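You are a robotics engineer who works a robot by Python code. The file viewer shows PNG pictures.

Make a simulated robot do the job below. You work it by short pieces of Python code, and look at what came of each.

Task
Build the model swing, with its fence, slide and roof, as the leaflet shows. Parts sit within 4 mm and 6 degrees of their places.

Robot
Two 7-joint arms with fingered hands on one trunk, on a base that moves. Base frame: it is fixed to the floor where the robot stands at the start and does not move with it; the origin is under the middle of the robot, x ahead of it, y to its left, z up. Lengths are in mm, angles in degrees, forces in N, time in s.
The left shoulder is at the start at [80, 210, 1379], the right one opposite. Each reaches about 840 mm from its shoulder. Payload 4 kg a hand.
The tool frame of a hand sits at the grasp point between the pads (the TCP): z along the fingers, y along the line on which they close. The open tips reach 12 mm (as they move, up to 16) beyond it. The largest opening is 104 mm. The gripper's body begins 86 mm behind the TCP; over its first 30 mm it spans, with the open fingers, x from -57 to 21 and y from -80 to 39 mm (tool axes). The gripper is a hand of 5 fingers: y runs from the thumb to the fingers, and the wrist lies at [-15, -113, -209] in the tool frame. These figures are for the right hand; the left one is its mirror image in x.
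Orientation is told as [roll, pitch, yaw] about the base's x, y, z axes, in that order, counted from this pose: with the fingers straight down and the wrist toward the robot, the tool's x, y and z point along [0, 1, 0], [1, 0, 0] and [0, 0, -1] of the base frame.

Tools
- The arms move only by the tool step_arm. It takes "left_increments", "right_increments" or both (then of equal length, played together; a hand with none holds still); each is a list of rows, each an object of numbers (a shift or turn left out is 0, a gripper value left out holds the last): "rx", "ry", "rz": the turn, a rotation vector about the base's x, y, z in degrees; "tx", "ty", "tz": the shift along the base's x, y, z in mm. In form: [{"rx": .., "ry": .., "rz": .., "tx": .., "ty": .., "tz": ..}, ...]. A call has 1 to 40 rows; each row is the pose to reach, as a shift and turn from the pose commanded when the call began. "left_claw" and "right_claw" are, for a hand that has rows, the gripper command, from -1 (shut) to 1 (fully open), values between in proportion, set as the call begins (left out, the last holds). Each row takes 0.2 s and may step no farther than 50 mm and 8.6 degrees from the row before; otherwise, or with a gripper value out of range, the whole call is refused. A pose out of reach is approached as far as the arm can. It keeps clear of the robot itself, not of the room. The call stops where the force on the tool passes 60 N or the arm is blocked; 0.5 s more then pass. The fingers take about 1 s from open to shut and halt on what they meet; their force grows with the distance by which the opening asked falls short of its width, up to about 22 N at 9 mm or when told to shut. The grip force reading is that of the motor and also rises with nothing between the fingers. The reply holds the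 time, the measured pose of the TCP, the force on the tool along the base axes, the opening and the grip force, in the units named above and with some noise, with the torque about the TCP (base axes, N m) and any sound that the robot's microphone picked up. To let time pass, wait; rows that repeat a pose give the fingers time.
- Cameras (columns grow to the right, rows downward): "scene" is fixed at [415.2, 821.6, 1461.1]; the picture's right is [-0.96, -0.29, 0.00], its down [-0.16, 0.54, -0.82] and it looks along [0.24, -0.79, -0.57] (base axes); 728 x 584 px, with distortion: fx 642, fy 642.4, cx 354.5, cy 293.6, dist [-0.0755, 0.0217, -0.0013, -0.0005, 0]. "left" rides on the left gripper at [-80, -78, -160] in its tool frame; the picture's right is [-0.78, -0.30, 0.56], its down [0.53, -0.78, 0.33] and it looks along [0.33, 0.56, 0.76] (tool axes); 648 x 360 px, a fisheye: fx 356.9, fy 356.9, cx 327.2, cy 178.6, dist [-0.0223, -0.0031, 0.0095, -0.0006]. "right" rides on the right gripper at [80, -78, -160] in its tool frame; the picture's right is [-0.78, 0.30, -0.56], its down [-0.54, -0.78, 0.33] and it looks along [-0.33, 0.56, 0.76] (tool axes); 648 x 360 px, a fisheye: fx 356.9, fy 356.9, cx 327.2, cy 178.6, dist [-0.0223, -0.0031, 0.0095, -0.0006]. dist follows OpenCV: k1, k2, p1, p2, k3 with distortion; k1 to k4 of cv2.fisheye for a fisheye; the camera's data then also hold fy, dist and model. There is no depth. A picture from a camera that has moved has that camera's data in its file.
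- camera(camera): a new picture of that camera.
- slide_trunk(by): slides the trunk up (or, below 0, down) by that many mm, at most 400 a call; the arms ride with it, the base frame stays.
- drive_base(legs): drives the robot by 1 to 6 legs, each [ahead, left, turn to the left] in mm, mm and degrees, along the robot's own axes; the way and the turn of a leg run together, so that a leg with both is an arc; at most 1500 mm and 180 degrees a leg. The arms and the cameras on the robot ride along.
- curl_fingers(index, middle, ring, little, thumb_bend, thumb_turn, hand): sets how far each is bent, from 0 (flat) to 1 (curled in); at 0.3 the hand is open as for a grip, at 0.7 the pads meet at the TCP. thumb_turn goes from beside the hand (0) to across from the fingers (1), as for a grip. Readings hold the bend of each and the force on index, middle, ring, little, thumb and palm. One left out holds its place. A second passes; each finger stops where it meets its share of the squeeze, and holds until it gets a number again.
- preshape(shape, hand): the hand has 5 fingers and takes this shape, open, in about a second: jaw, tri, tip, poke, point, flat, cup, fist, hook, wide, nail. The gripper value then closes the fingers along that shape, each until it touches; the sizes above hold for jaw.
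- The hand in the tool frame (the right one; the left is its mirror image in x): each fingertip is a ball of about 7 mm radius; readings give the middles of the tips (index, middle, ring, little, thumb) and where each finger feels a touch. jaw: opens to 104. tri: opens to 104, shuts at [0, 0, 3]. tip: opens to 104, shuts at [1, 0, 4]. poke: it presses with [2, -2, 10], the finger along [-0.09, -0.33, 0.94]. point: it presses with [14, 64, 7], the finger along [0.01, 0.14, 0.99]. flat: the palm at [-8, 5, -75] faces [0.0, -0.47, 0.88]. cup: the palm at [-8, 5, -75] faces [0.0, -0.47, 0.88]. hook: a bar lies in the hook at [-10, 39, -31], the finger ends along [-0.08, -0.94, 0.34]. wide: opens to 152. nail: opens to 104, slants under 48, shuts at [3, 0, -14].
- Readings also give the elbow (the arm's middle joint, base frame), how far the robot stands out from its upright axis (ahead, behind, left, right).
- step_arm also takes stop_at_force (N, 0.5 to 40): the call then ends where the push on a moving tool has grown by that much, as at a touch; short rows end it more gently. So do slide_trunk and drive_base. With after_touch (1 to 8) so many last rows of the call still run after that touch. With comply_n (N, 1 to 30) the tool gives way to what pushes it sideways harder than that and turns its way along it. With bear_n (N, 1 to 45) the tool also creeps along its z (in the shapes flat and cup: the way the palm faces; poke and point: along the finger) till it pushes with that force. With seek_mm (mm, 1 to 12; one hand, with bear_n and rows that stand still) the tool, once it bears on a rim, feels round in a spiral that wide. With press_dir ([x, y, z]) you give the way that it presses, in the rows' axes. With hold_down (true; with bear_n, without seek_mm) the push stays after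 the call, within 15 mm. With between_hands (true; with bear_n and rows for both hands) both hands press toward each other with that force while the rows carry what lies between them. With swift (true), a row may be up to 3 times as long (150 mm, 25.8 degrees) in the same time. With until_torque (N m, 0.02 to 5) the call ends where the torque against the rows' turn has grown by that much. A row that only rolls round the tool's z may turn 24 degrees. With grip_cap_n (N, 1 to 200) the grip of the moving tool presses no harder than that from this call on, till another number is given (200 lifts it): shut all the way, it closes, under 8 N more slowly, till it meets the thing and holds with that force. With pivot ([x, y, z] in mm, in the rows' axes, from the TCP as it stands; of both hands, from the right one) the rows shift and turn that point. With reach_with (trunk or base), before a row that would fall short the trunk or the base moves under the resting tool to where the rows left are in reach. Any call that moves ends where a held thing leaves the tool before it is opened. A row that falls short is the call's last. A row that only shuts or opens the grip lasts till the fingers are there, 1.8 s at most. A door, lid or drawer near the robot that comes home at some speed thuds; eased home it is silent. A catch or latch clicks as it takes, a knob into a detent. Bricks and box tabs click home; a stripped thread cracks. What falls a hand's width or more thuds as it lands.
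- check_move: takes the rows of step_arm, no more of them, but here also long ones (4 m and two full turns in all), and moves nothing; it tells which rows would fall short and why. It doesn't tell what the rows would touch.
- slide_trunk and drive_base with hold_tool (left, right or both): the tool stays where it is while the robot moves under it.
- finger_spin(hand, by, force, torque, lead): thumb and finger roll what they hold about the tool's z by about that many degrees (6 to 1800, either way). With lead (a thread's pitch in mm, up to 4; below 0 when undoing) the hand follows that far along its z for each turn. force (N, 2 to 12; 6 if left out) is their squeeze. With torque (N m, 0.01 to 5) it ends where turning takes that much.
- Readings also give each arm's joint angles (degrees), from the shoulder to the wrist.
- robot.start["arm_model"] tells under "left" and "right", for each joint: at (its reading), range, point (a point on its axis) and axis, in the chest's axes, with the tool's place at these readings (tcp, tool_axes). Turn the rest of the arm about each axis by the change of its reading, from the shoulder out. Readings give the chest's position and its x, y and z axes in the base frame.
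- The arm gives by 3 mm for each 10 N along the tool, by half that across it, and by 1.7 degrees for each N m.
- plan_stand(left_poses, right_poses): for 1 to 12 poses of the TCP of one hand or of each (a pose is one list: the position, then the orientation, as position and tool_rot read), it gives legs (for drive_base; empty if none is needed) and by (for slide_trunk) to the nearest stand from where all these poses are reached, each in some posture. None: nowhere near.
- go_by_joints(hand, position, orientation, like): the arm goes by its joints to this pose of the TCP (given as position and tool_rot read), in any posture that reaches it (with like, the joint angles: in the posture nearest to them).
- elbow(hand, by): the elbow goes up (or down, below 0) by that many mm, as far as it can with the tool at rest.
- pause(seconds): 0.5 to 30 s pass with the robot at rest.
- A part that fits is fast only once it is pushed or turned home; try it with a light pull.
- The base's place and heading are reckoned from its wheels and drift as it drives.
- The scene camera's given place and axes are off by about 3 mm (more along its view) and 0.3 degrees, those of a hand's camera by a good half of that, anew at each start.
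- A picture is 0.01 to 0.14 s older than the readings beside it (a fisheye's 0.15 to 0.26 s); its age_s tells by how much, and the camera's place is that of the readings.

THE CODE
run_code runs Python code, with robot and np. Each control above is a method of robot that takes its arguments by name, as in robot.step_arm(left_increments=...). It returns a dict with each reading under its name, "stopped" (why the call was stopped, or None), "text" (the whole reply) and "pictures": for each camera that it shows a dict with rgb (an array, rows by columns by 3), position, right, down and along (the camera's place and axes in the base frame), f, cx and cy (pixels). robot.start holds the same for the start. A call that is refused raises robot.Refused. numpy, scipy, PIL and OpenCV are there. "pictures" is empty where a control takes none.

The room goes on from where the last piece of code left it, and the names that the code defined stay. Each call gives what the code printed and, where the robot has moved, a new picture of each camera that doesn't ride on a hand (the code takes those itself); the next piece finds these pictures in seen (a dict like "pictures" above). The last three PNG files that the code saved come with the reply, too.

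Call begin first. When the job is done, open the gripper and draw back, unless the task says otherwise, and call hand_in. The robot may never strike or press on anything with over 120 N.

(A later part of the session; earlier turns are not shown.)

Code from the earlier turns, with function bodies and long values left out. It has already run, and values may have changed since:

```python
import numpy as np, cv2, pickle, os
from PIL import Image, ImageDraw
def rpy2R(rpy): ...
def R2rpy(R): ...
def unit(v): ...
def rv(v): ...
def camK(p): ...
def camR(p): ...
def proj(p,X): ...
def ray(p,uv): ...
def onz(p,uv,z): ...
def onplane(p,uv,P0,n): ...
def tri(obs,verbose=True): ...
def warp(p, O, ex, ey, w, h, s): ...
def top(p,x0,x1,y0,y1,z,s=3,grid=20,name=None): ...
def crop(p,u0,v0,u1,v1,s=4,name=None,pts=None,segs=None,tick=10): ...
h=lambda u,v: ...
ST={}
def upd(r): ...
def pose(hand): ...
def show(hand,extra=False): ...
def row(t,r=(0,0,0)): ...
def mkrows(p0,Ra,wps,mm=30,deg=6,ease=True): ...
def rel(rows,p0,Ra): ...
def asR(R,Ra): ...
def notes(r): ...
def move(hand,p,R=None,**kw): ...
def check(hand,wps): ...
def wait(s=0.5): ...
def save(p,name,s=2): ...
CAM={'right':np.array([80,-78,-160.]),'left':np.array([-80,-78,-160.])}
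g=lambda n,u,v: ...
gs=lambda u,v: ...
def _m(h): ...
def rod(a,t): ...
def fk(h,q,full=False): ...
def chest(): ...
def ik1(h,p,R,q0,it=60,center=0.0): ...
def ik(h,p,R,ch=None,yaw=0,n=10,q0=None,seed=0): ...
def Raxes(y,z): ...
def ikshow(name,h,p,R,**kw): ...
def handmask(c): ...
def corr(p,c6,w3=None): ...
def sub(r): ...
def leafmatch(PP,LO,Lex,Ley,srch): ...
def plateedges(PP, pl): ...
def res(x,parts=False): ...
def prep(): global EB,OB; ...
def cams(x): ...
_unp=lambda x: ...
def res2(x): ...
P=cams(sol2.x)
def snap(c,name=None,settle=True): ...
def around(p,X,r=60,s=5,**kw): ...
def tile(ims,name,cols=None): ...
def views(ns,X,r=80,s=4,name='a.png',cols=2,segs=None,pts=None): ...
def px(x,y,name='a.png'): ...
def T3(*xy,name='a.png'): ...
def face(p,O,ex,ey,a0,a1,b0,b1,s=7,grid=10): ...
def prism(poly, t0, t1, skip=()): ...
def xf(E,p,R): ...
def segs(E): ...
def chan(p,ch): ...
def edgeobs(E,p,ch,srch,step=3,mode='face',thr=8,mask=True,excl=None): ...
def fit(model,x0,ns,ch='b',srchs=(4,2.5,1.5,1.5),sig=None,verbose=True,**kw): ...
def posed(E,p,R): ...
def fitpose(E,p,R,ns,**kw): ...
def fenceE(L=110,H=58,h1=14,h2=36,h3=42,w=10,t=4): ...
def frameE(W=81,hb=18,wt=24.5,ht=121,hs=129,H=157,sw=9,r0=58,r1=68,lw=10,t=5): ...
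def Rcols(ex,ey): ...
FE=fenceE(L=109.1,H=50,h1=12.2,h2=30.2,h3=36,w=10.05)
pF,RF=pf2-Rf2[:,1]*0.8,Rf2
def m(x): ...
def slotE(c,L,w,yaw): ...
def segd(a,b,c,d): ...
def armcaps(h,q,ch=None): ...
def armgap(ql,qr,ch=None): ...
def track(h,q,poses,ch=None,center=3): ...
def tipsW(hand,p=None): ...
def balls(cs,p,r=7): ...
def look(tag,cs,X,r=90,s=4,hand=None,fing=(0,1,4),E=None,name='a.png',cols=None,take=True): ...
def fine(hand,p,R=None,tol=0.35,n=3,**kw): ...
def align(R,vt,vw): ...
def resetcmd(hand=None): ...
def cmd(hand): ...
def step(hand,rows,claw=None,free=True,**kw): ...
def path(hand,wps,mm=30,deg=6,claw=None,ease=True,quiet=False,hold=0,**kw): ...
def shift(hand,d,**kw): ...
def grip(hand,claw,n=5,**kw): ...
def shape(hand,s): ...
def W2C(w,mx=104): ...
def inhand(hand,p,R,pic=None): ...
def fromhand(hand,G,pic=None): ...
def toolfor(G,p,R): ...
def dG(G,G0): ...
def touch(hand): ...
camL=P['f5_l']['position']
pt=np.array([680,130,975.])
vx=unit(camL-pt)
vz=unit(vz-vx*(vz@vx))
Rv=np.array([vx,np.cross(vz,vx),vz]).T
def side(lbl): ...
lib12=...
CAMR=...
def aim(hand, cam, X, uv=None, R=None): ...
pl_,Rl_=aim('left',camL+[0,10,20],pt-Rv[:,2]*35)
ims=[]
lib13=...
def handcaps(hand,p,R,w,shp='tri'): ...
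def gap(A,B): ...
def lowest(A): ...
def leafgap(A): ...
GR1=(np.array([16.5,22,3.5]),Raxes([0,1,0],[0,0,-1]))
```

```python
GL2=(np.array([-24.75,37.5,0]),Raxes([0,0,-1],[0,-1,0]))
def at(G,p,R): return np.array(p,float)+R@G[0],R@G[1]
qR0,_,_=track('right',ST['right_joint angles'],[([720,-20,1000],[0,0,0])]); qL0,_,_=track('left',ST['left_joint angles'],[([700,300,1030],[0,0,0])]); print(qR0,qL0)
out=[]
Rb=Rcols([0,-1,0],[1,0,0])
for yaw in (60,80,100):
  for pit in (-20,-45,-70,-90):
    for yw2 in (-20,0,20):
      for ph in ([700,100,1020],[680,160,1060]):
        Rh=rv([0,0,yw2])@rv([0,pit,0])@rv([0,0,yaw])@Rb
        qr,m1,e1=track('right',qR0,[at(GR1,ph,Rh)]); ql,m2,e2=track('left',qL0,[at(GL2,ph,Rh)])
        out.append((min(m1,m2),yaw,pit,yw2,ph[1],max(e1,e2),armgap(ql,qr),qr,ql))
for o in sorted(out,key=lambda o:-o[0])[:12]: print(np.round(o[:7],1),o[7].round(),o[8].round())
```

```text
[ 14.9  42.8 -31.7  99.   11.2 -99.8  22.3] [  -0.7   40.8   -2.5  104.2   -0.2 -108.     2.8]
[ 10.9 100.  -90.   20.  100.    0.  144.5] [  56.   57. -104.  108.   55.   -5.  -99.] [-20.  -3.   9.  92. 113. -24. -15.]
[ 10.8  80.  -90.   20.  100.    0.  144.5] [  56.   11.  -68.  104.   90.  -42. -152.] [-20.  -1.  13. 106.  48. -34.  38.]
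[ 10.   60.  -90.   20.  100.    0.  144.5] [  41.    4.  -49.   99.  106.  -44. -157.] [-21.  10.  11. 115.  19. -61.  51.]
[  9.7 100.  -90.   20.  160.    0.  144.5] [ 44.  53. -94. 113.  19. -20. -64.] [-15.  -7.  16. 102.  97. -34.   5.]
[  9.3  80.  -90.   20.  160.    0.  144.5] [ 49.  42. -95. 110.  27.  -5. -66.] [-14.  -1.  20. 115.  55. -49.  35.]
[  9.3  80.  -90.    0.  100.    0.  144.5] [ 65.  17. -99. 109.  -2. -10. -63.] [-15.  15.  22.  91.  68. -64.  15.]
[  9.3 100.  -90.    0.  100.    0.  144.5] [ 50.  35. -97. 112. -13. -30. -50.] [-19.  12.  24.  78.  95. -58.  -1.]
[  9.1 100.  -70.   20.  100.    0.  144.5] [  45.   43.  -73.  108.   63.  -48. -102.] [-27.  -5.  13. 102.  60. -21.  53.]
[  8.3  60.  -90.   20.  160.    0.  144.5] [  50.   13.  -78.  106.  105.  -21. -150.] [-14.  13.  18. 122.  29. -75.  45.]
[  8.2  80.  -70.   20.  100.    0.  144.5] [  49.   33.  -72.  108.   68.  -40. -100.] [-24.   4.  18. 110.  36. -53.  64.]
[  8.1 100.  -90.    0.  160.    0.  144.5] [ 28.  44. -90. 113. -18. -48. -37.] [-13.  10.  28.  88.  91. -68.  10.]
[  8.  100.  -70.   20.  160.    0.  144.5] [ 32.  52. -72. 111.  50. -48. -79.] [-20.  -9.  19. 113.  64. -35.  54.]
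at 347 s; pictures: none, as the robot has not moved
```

```python
move('left',[630,300,975],[0,-22,-25],quiet=True)
shape('right','tri')
pF1=pF+[-2.65,0.3,0.5]; RF1=rv([0,0.8,0.7])@RF
yg=pF1[1]-16.5
path('right',[([760,yg,950],[0,0,0.7]),([802,yg,895],None)],claw=W2C(66))
print(leafgap(handcaps('right',np.array([802,yg,871.]),cmd('right')[1],66)))
look('f6',['right','left','scene'],[800,45,872],110,2.8,hand='right',cols=3)
pp,RR=fitpose(FE,pF1,RF1,['f6_r']); print(pp,RR.T*100,'tips',pp+RR[:,1]*50); print(tipsW('right'))
```

```text
right pos [802.4, 29.8, 896.9] rot [-0.3, 0.0, 0.9] F [0.6, -0.7, -0.8] T [-0.03, 0.0, 0.03] w 67.0 gf 0.1 ff [0.0, 0.0, 0.0, 0.0, 0.1, 0.0] stopped None
   err [0.4 1.  1.9] 0.4 deg
(np.float64(8.8), 'md1')
fit [-0.4, 0.39, 0.3, 0.14, -0.01, 0.34] 
  sd [0.15, 0.08, 0.37, 0.28, 0.3, 0.13] {'f6_r': (69, 0.05)}
[775.4  45.7 874.1] [[   1.5 -100.    -0.1]
 [  96.6    1.5  -25.6]
 [  25.6    0.3   96.7]] tips [823.7  46.4 861.3]
[[841.7  38.5 893.2]
 [842.2  21.1 893.1]
 [795.3   3.8 951.6]
 [794.6  -7.3 957.9]
 [761.1  28.3 894. ]]
at 359 s; pictures: scene, a.png
```

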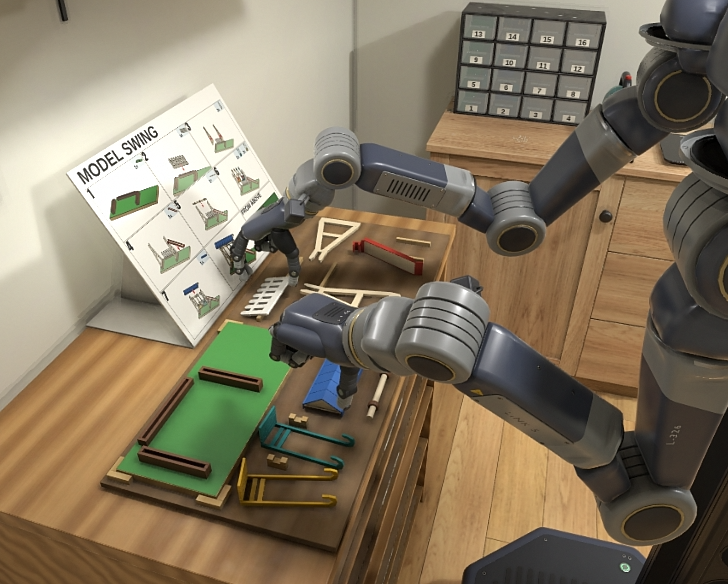

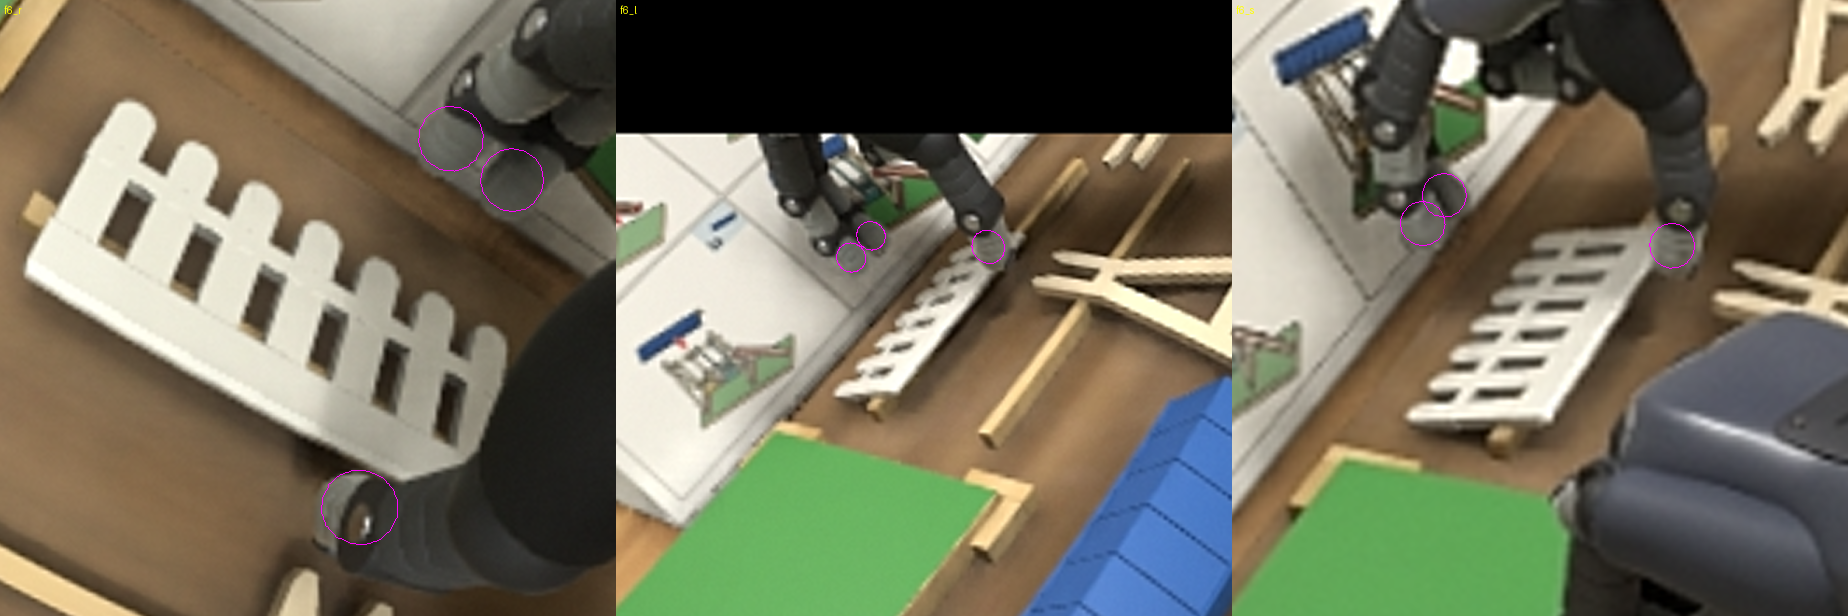

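```python
Rn=rpy2R([0,0,0.3])
path('right',[([794,46,893],Rn),([794,46,878],Rn)],mm=6,quiet=True)
move('right',[794,46,866],Rn,mm=1.5,ease=False,stop_at_force=2.5); print(tipsW('right')[[0,1,4]]); touch('right')
z=pose('right')[0][2]+0.7
move('right',[779.5,46,z],Rn,mm=1.5,ease=False); print(tipsW('right')[[0,1,4]]); touch('right')
look('f7',['right','left','scene'],[800,45,872],110,2.8,cols=3,name='b.png')
path('right',[([784,46,z+3],Rn),([786,46,z+22],Rn)],mm=3)
look('f8',['right','left','scene'],[800,45,872],110,2.8,cols=3)
```

```text
>> stopped in row 5 (right hand): the force on the tool changed by as much as was asked; the commanded pose now lies on the row's line, as far along as the tool got
right pos [793.8, 46.1, 872.9] rot [-0.2, 0.0, 0.3] F [0.0, -0.2, -0.6] T [-0.01, 0.0, 0.0] w 66.9 gf 0.0 ff [0.0, 0.2, 0.0, 0.0, 0.1, 0.0] stopped stopped in row 5 (right hand): the force on the tool changed by as much as was asked; the commanded pose now lies on the row's line, as far along as the tool got
   err [-0.2  0.1  6.9] 0.2 deg
[[833.5  54.9 869.1]
 [833.8  37.5 868.9]
 [752.8  45.6 870. ]]
touch [[7.3, 53.7, 0.4], None, None, None, [0.5, -54.8, -0.9]]
right pos [780.3, 46.0, 873.2] rot [0.2, 0.1, 0.4] F [-0.3, -1.4, 0.1] T [0.01, 0.01, -0.04] w 67.2 gf 0.1 ff [0.1, 0.0, 0.0, 0.0, 0.0, 0.0] stopped None
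   err [ 0.8  0.  -0.4] 0.2 deg
[[819.9  54.9 869.4]
 [820.4  37.5 869.1]
 [739.3  45.4 870.4]]
touch [[7.3, 53.7, 0.4], None, None, None, [0.5, -54.8, -0.9]]
right pos [786.3, 46.6, 896.1] rot [0.2, 0.2, 0.4] F [0.1, 0.5, 0.4] T [0.01, -0.02, 0.03] w 67.1 gf 0.0 ff [0.1, 0.1, 0.0, 0.1, 0.0, 0.0] stopped None
   err [0.3 0.6 0.5] 0.3 deg
at 377 s; pictures: scene, b.png, a.png
```

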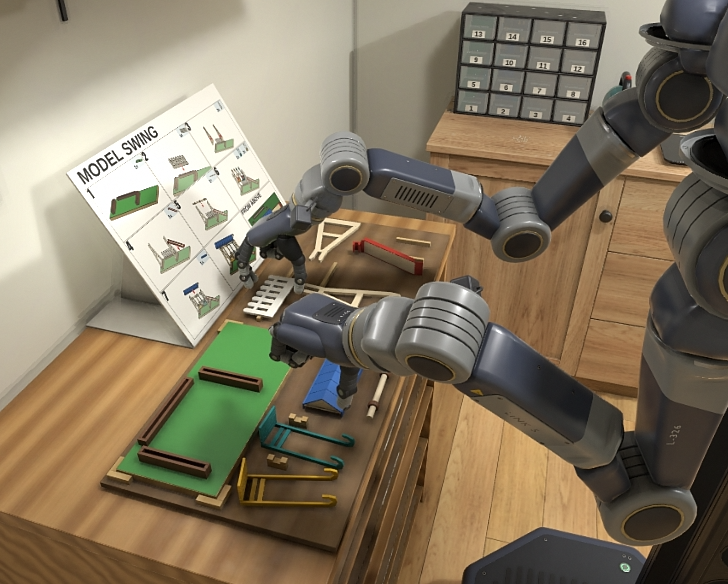

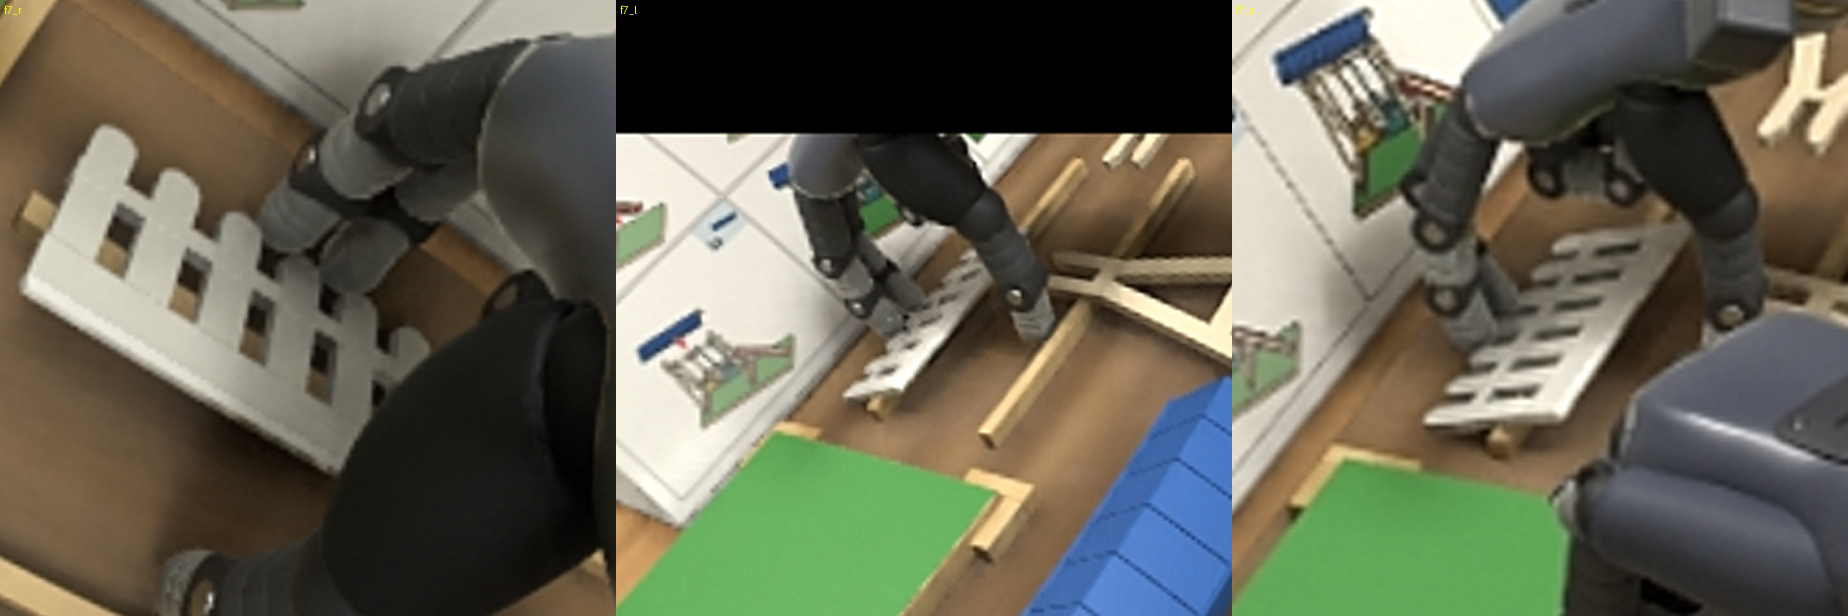

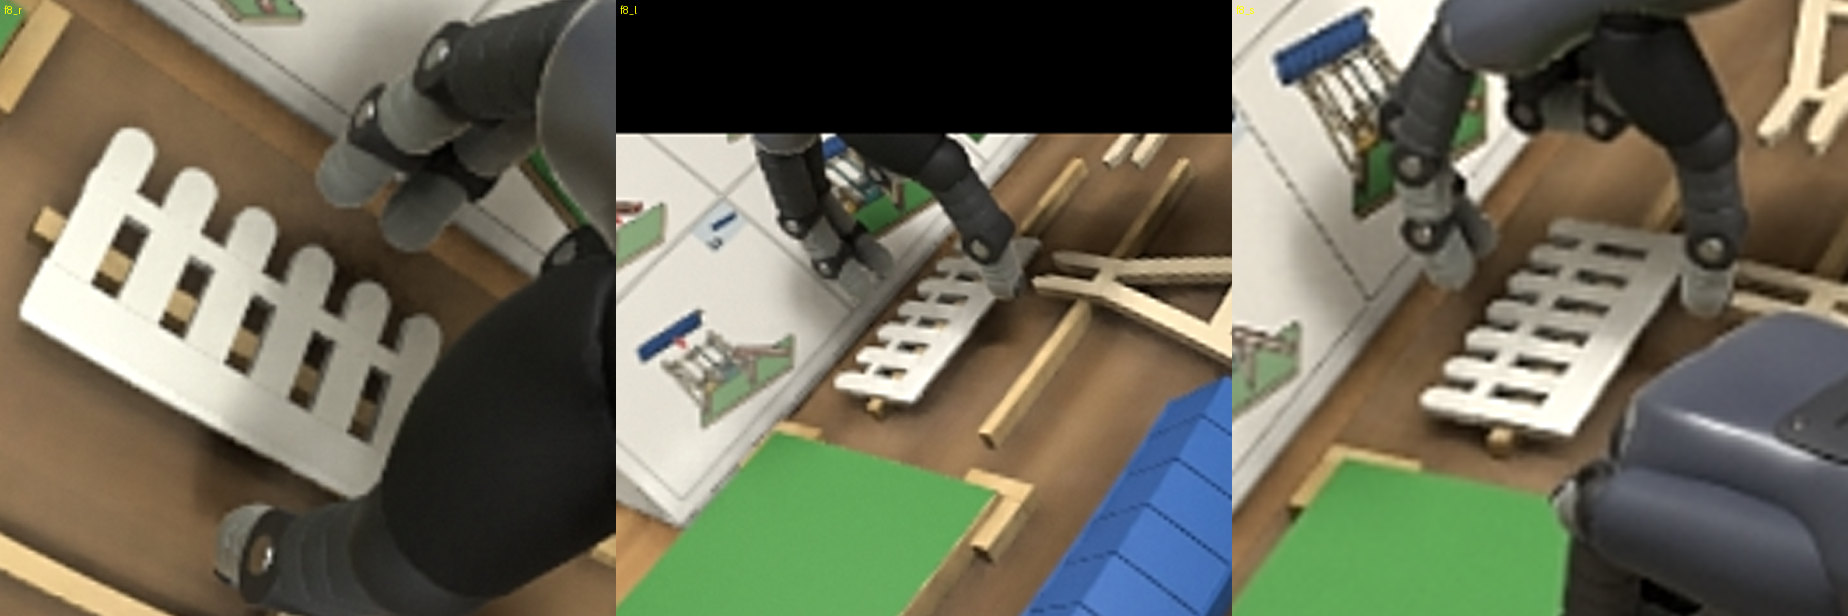

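```python
lib14=r'''
def upd(r):
    if 'left_position' in r:
        for k in ('left_touch','right_touch','left_mean force','right_mean force'): ST.pop(k,None)
    for k,v in r.items():
        if k!='pictures': ST[k]=v
    return r
def show(hand,extra=False):
    g=lambda k: ST.get(hand+'_'+k)
    print(hand,'pos',g('position'),'rot',g('tool_rot'),'F',g('force'),'w',g('gripper_width'),'gf',g('grasp_force'),'ff',g('finger forces'),'STOPPED' if ST.get('stopped') else '')
    if g('touch'): print('   touch',g('touch'),'tips',[g('fingertips')[i] for i in (0,1,4)])
    if extra: print('   q',g('joint angles'),'elbow',g('elbow'),'chest',ST.get('chest position'))
'''
open('lib14.py','w').write(lib14); exec(lib14)
pp,RR=fitpose(FE,[767,46,870.3],Rcols([0,-1,0],[1,0,0]),['f8_r','f8_s','f8_l']); print(pp,RR.T*100)
pp,RR=fitpose(FE,pp,RR,['f8_r'],sig=[3,3,0.5,0.5,0.5,3]); print(pp,RR.T*100)
yw=np.degrees(np.arctan2(RR[1,1],RR[0,1])); Rn=rpy2R([0,0,yw]); c=pp+RR[:,1]*23.2
path('right',[([c[0],c[1],890],Rn),([c[0],c[1],878],Rn)],mm=5,claw=W2C(58),quiet=True)
move('right',[c[0],c[1],866],Rn,mm=1,ease=False,stop_at_force=2.5); print(tipsW('right')[[0,1,4]])
look('f9',['right','left','scene'],[795,45,872],110,2.8,cols=3)
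```

```text
fit [-1.08, 1.53, 0.93, 0.21, 1.05, 0.45] 
  sd [0.12, 0.11, 0.21, 0.14, 0.37, 0.18] {'f8_r': (55, 0.35), 'f8_s': (83, 0.19), 'f8_l': (71, 0.19)}
[765.9  47.5 871.2] [[   0.8 -100.    -0.4]
 [ 100.     0.8   -1.8]
 [   1.8   -0.4  100. ]]
fit [0.98, -0.75, -2.54, -0.47, 0.04, -0.31] 
  sd [0.2, 0.13, 0.44, 0.41, 0.33, 0.18] {'f8_r': (55, 0.05)}
[766.9  46.8 868.7] [[   0.2 -100.     0.4]
 [ 100.     0.2   -1.9]
 [   1.9    0.4  100. ]]
   >> stopped in row 8 (right hand): the force on the tool changed by as much as was asked; the commanded pose now lies on the row's line, as far along as the tool got
right pos [790.0, 46.5, 873.3] rot [0.3, -0.3, -0.3] F [0.6, 0.8, 0.6] w 57.6 gf 0.0 ff [0.1, 0.2, 0.0, 0.0, 0.1, 0.1] STOPPED
   err [-0.1 -0.3  7.3] 0.6 deg
[[825.4  53.7 869.8]
 [825.7  37.5 869. ]
 [752.3  46.4 870. ]]
at 385 s; pictures: scene, a.png
```

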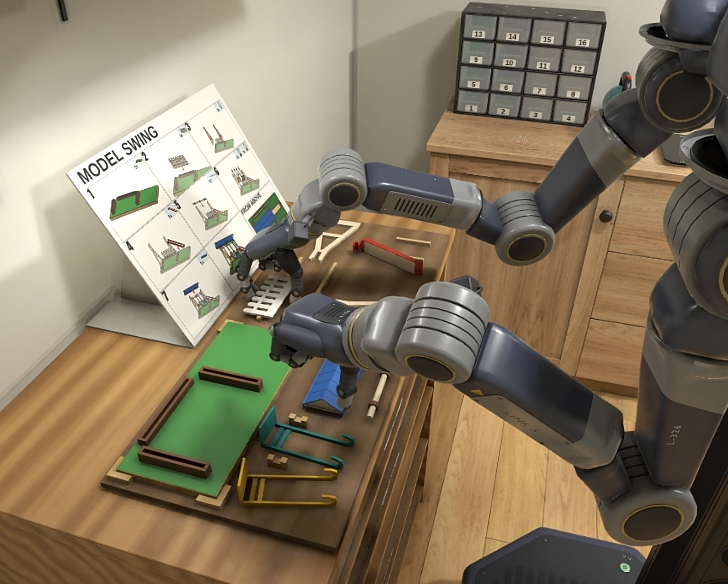

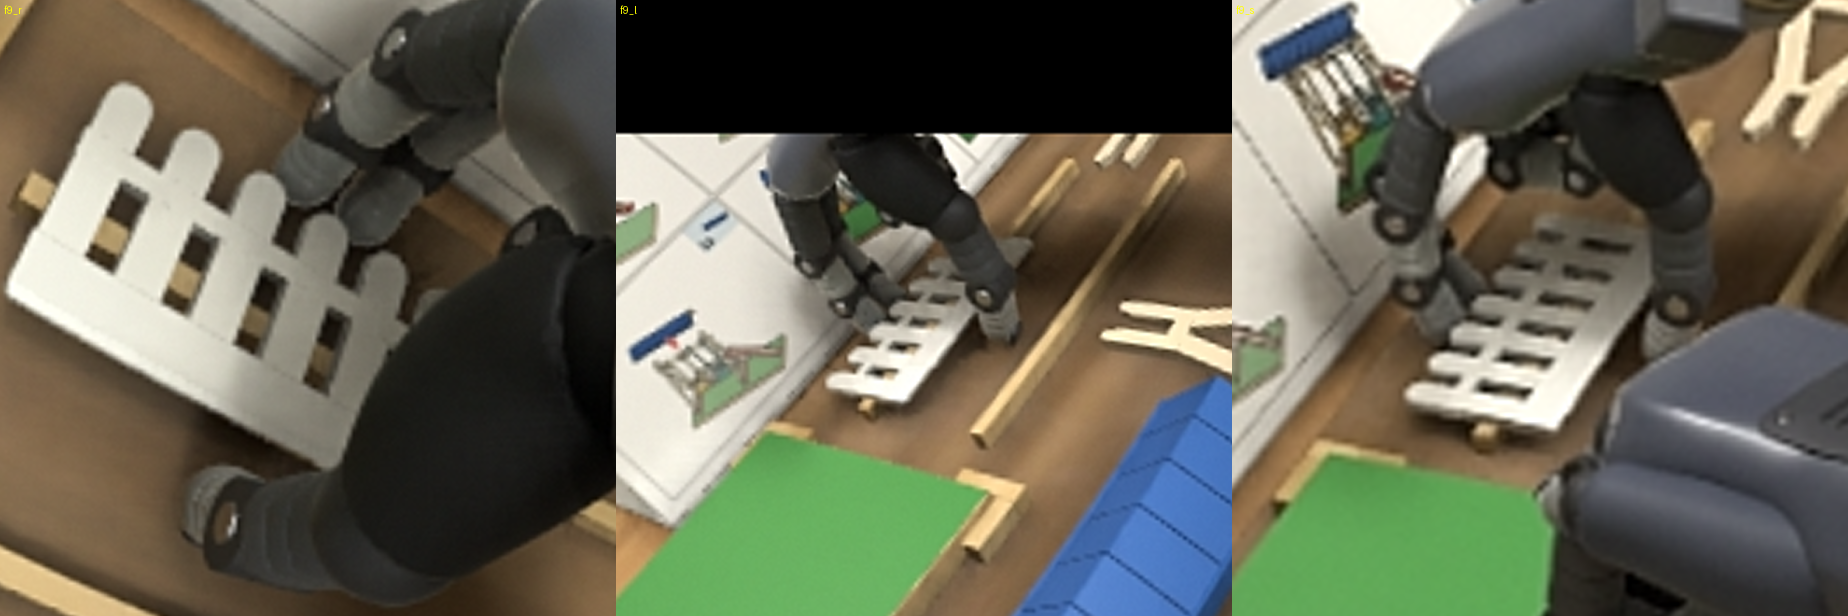

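```python
print(ST['text'])
tile([save(P[n],None,1.4) for n in ['f8_l','f9_l','f8_r','f9_r']],'a.png',2)
```

```text
time_s: 383.7
left_position: [630.2, 298.5, 974.1]
left_tool_rot: [-0.1, -22.2, -24.9]
left_force: [0.4, -0.3, -0.4]
left_mean force: [0.01, -0.06, -0.06]
left_ft_torque: [0.03, -0.02, 0.0]
left_gripper_width: 97.4
left_grasp_force: 0.1
left_shape: tip
left_bend: [0.3, 0.93, 0.95, 0.96, 0.35, 0.97]
left_finger forces: [0.1, 0.0, 0.0, 0.1, 0.1, 0.0]
left_fingertips: [[0.4, 57.8, 2.4], [7.8, -4.6, -47.0], [24.2, -6.7, -54.5], [36.5, -8.3, -62.2], [0.4, -59.1, 1.2]]
left_joint angles: [6.3, 4.8, 9.3, 124.2, 34.1, -79.5, -31.4]
left_elbow: [253.1, 327.4, 924.1]
right_position: [790.0, 46.5, 873.4]
right_tool_rot: [0.3, -0.2, -0.3]
right_force: [0.4, 0.2, 0.2]
right_mean force: [0.29, 0.26, -0.01]
right_ft_torque: [0.02, 0.0, 0.02]
right_gripper_width: 57.6
right_grasp_force: 0.1
right_shape: tri
right_bend: [0.48, 0.48, 0.95, 0.96, 0.48, 1.0]
right_finger forces: [0.1, 0.2, 0.1, 0.1, 0.0, 0.1]
right_fingertips: [[7.4, 35.3, 3.7], [-8.8, 35.7, 4.4], [-25.7, -7.1, -54.5], [-36.6, -7.7, -61.6], [-0.3, -37.7, 3.1]]
right_joint angles: [0.5, 38.6, -27.0, 72.4, 0.9, -73.3, 26.8]
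right_elbow: [423.1, -97.2, 976.6]
trunk travel left (down, up): [-598.0, 242.0]
robot x, y, heading: [171.3, 119.9, 0.2]
stands out: [687.0, 270.0, 324.0, 284.0]
chest position: [173.6, 119.3, 1223.0]
chest axes: [[1.0, 0.0032, -0.0023], [-0.0032, 1.0, -0.0003], [0.0023, 0.0003, 1.0]]
at 385 s; pictures: a.png
```

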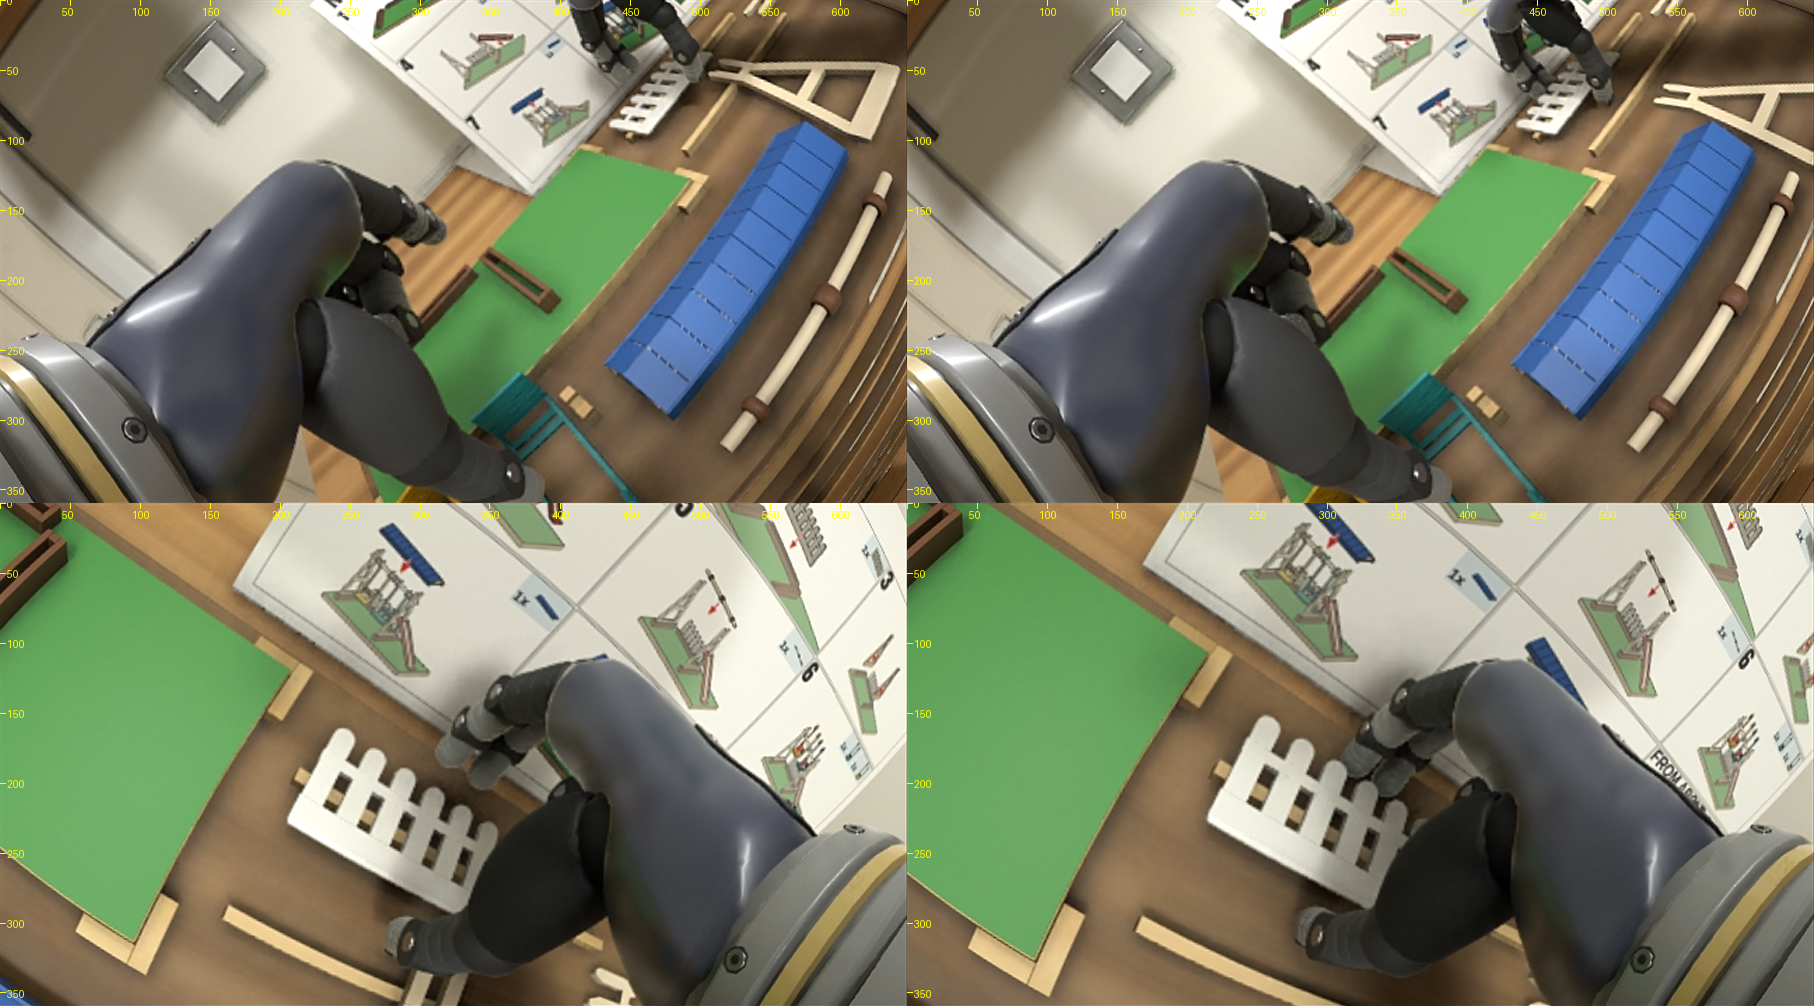

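```python
grip('right',-1,n=10,grip_cap_n=8)
snap('right','tmp'); G0=inhand('right',*fitpose(FE,pp,RR,['tmp']))
shift('right',[0,0,8],mm=3)
for i in range(3):
    snap('right','tmp'); G1=inhand('right',*fitpose(FE,*fromhand('right',G0),['tmp'],verbose=False)); dG(G1,G0); show('right'); wait(2)
look('f10',['right','left','scene'],[795,45,880],110,2.8,cols=3)
```

```text
right pos [790.0, 46.5, 873.3] rot [0.3, -0.2, -0.3] F [-0.1, -0.1, 0.3] w 42.8 gf 8.4 ff [4.7, 4.7, 0.1, 0.0, 7.4, 0.1] 
   touch [[11.2, 24.4, 3.7], [-10.8, 25.6, 4.7], None, None, [-0.1, -24.3, 2.9]] tips [[9.4, 27.7, 3.9], [-9.1, 28.1, 3.7], [-0.7, -28.9, 3.8]]
fit [-1.42, -0.33, 1.51, -0.19, 0.05, -0.53] 
  sd [0.23, 0.17, 0.52, 0.43, 0.46, 0.21] {'tmp': (46, 0.06)}
right pos [789.9, 46.8, 881.6] rot [0.3, -0.3, -0.3] F [-0.1, 0.7, 0.2] w 41.2 gf 7.9 ff [4.5, 4.8, 0.0, 0.0, 7.2, 0.0] 
   touch [[10.0, 24.9, 4.0], [-10.5, 25.0, 4.2], None, None, [1.0, -24.1, 3.2]] tips [[9.4, 27.7, 3.9], [-8.6, 28.1, 4.3], [0.9, -28.9, 2.3]]
   err [-0.1  0.3  0.3] 0.0 deg
in-hand change: shift [-0.2  0.2  0.2] turn (tool axes) [-0.5  0.5  0.6]
right pos [789.9, 46.6, 881.5] rot [0.3, -0.2, -0.3] F [0.2, 0.1, -0.9] w 41.2 gf 8.0 ff [4.5, 4.8, 0.1, 0.0, 7.4, 0.0] 
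   touch [[9.8, 24.8, 3.2], [-10.3, 25.7, 4.2], None, None, [1.2, -23.7, 3.3]] tips [[9.4, 27.7, 3.9], [-8.6, 28.1, 4.3], [0.9, -28.9, 2.3]]
in-hand change: shift [-0.4  0.3  0. ] turn (tool axes) [-0.4  0.8  0.3]
right pos [789.9, 46.6, 881.4] rot [0.3, -0.2, -0.3] F [0.0, -0.1, 0.2] w 41.2 gf 8.0 ff [4.8, 4.9, 0.0, 0.1, 7.7, 0.0] 
   touch [[10.3, 25.2, 3.8], [-10.2, 25.0, 3.6], None, None, [1.1, -24.2, 2.6]] tips [[9.4, 27.7, 3.9], [-8.6, 28.1, 4.3], [0.9, -28.9, 2.3]]
in-hand change: shift [-0.5  0.3  0. ] turn (tool axes) [-0.4  0.9  0.3]
right pos [789.9, 46.6, 881.4] rot [0.3, -0.2, -0.3] F [-0.2, 1.1, -0.5] w 41.2 gf 7.9 ff [4.8, 4.9, 0.1, 0.0, 7.7, 0.0] 
   touch [[9.8, 24.7, 3.5], [-9.8, 24.2, 4.2], None, None, [0.7, -23.8, 3.0]] tips [[9.4, 27.7, 3.9], [-8.6, 28.1, 4.3], [0.9, -28.9, 2.3]]
at 409 s; pictures: scene, a.png
```

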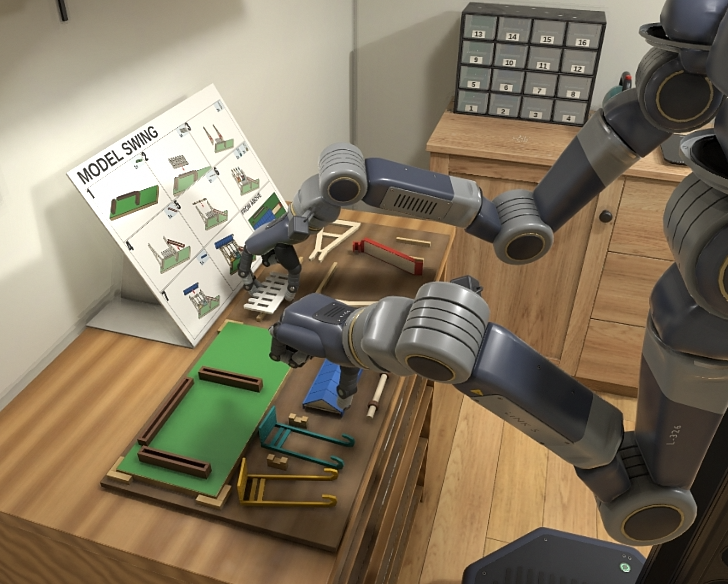

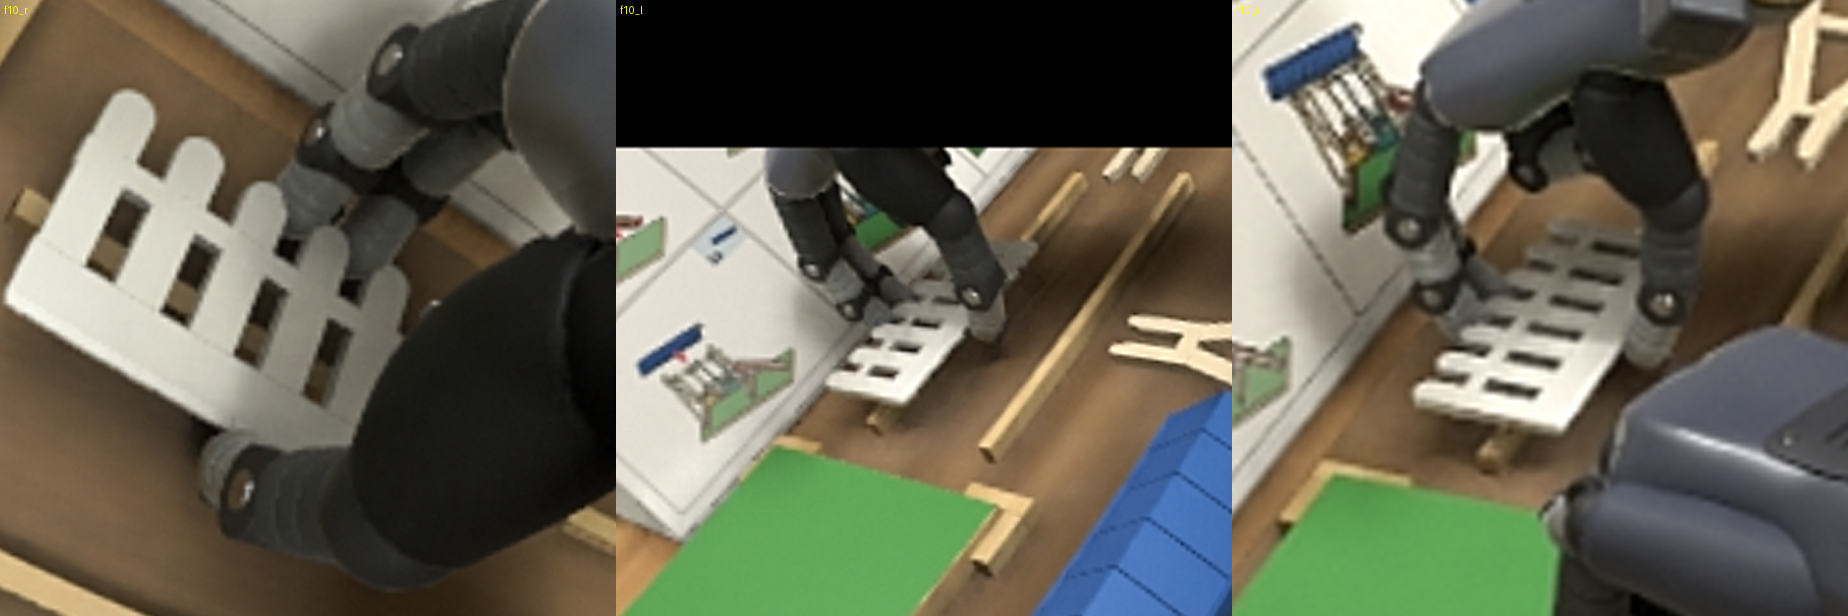

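```python
GF=G1
Rh=rv([0,0,10])@rv([0,-80,0])@rv([0,0,90])@Rcols([0,-1,0],[1,0,0]); ph=np.array([710,90,1050.])
pr,Rr_=toolfor(GF,ph,Rh); print(pr,R2rpy(Rr_))
GL2=(np.array([-36,37.5,0]),Raxes([0,0,-1],[0,-1,0]))
pl_,Rl_=at(GL2,ph,Rh); print(pl_,R2rpy(Rl_))
print(gap(handcaps('right',pr,Rr_,45),handcaps('left',pl_,Rl_,18)),lowest(handcaps('right',pr,Rr_,45)),lowest(handcaps('left',pl_,Rl_,18)))
wR=[([780,46,930],None),([730,40,1010],[0,-10,25]),(pr,Rr_)]
check('right',wR)
wL=[([680,300,1020],[-20,-15,-10]),(pl_-Rl_[:,2]*90,Rl_),(pl_,Rl_)]
check('left',wL)
```

```text
[ 702.3  113.2 1049.8] [-80.1   0.2 101. ]
[ 697.3  125.8 1014.5] [-90.  10.  10.]
(np.float64(8.2), 'ix1', 'th1') (np.float64(978.7), 'cam') (np.float64(953.7), 'palm')
every row is in reach
right fingertips at the last pose, as now bent (base frame): [[699.0, 141.0, 1040.0], [702.0, 142.0, 1056.0], [643.0, 98.0, 1085.0], [640.0, 96.0, 1098.0], [710.0, 85.0, 1048.0]]
every row is in reach
left fingertips at the last pose, as now bent (base frame): [[754.0, 134.0, 1005.0], [684.0, 171.0, 1008.0], [677.0, 178.0, 993.0], [673.0, 185.0, 981.0], [640.0, 115.0, 1025.0]]
at 411 s; pictures: scene
```

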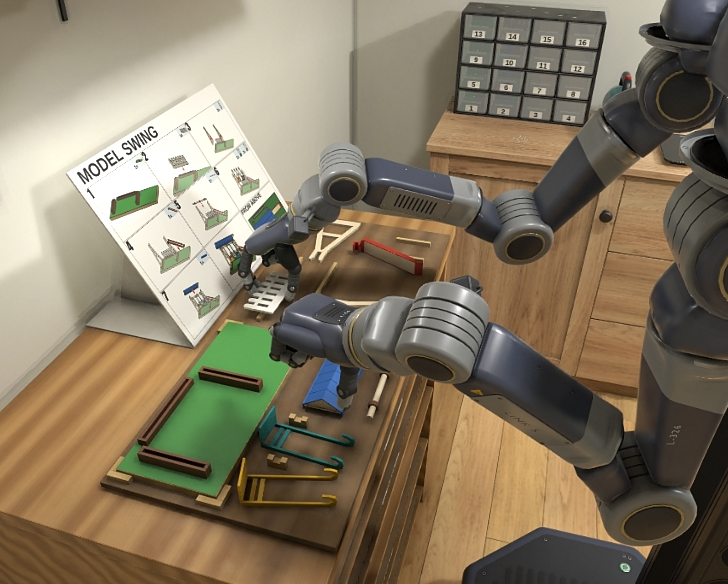

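```python
shape('left','tri')
path('left',[([680,310,1020],[-20,-15,-10]),(pl_-Rl_[:,2]*110,Rl_)],claw=W2C(22)); show('left',True)
path('right',wR,mm=20,deg=5); show('right',True)
ns=look('h1',['right','left','scene'],ph+Rh[:,1]*25,120,2.6,cols=3,E=xf(FE,*fromhand('right',GF)))
```

```text
left pos [679.1, 234.0, 1013.1] rot [-90.0, 10.1, 10.4] F [-0.5, 0.0, -0.5] w 24.2 gf 0.1 ff [0.0, 0.1, 0.0, 0.1, 0.0, 0.0] 
   err [ 0.9 -0.2 -1.4] 0.4 deg
left pos [679.1, 234.0, 1013.1] rot [-90.0, 10.1, 10.4] F [-0.5, 0.0, -0.5] w 24.2 gf 0.1 ff [0.0, 0.1, 0.0, 0.1, 0.0, 0.0] 
   q [-3.8, 5.4, 22.9, 100.1, 74.0, -65.6, 27.5] elbow [261.3, 318.3, 922.8] chest [173.7, 119.3, 1223.0]
right pos [702.2, 114.0, 1048.0] rot [-80.0, 0.6, 100.9] F [-0.8, -0.5, 0.7] w 39.7 gf 7.9 ff [5.5, 6.0, 0.1, 0.0, 7.0, 0.0] 
   touch [[8.7, 24.8, 3.7], [-11.0, 24.8, 3.4], None, None, [0.1, -24.2, 3.7]] tips [[8.1, 27.0, 4.0], [-9.8, 27.5, 3.5], [-0.4, -28.9, 2.6]]
   err [-0.1  0.8 -1.8] 0.4 deg
right pos [702.2, 114.0, 1048.0] rot [-80.0, 0.6, 100.9] F [-0.8, -0.5, 0.7] w 39.7 gf 7.9 ff [5.5, 6.0, 0.1, 0.0, 7.0, 0.0] 
   touch [[8.7, 24.8, 3.7], [-11.0, 24.8, 3.4], None, None, [0.1, -24.2, 3.7]] tips [[8.1, 27.0, 4.0], [-9.8, 27.5, 3.5], [-0.4, -28.9, 2.6]]
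   q [35.9, 16.0, -53.7, 112.1, 49.0, -45.1, -113.6] elbow [298.9, -144.4, 930.9] chest [172.7, 119.1, 1223.6]
at 430 s; pictures: scene, a.png
```

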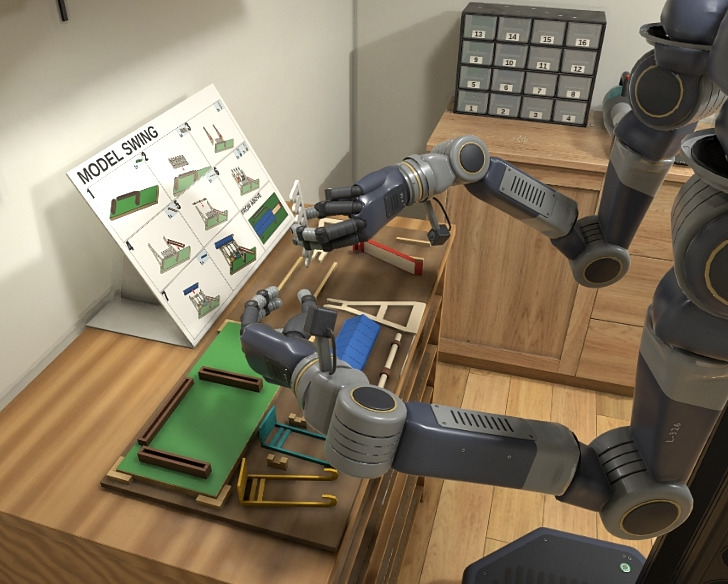

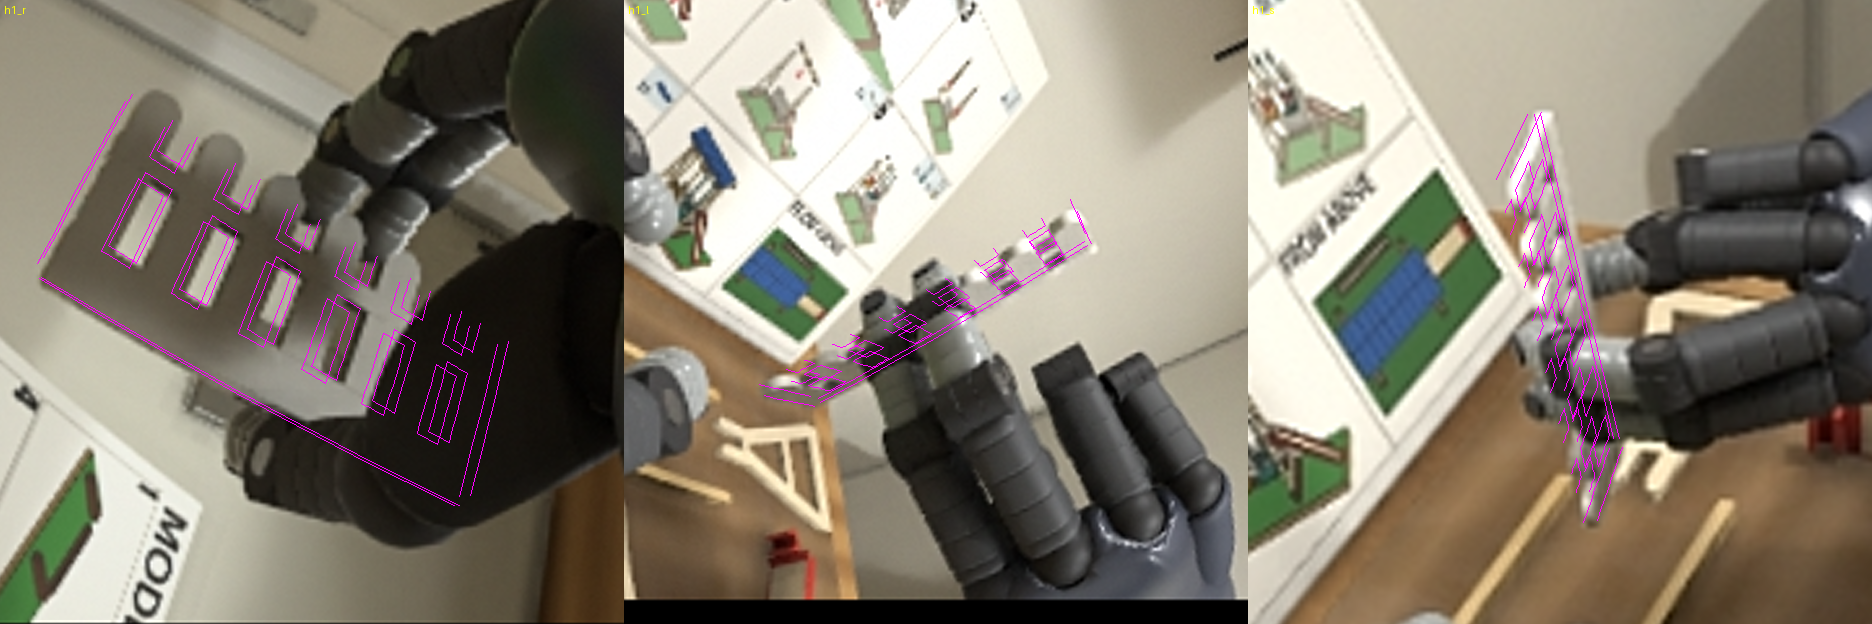

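```python
pfw,Rfw=fromhand('right',(GF[0]+[-1,0.7,0],GF[1])); pl_,Rl_=at(GL2,pfw,Rfw)
move('left',pl_-Rl_[:,2]*35,Rl_,mm=15,quiet=True)
move('left',pl_,Rl_,mm=4,stop_at_force=3); show('right')
look('h2',['right','left','scene'],pl_,100,3.1,cols=3)
```

```text
left pos [696.2, 127.3, 1013.7] rot [-90.5, 10.0, 9.8] F [0.1, -0.2, 0.0] w 24.2 gf 0.1 ff [0.0, 0.0, 0.0, 0.1, 0.1, 0.1] 
   err [-1.  -0.1  0.1] 0.2 deg
right pos [702.2, 114.0, 1048.0] rot [-80.0, 0.5, 100.9] F [-0.4, 0.3, 0.0] w 39.7 gf 7.9 ff [5.6, 6.0, 0.1, 0.1, 7.0, 0.0] 
   touch [[9.5, 25.1, 4.4], [-9.4, 25.0, 3.9], None, None, [0.6, -23.9, 3.3]] tips [[8.1, 27.0, 4.0], [-9.8, 27.5, 3.5], [-0.4, -28.9, 2.6]]
at 436 s; pictures: scene, a.png
```

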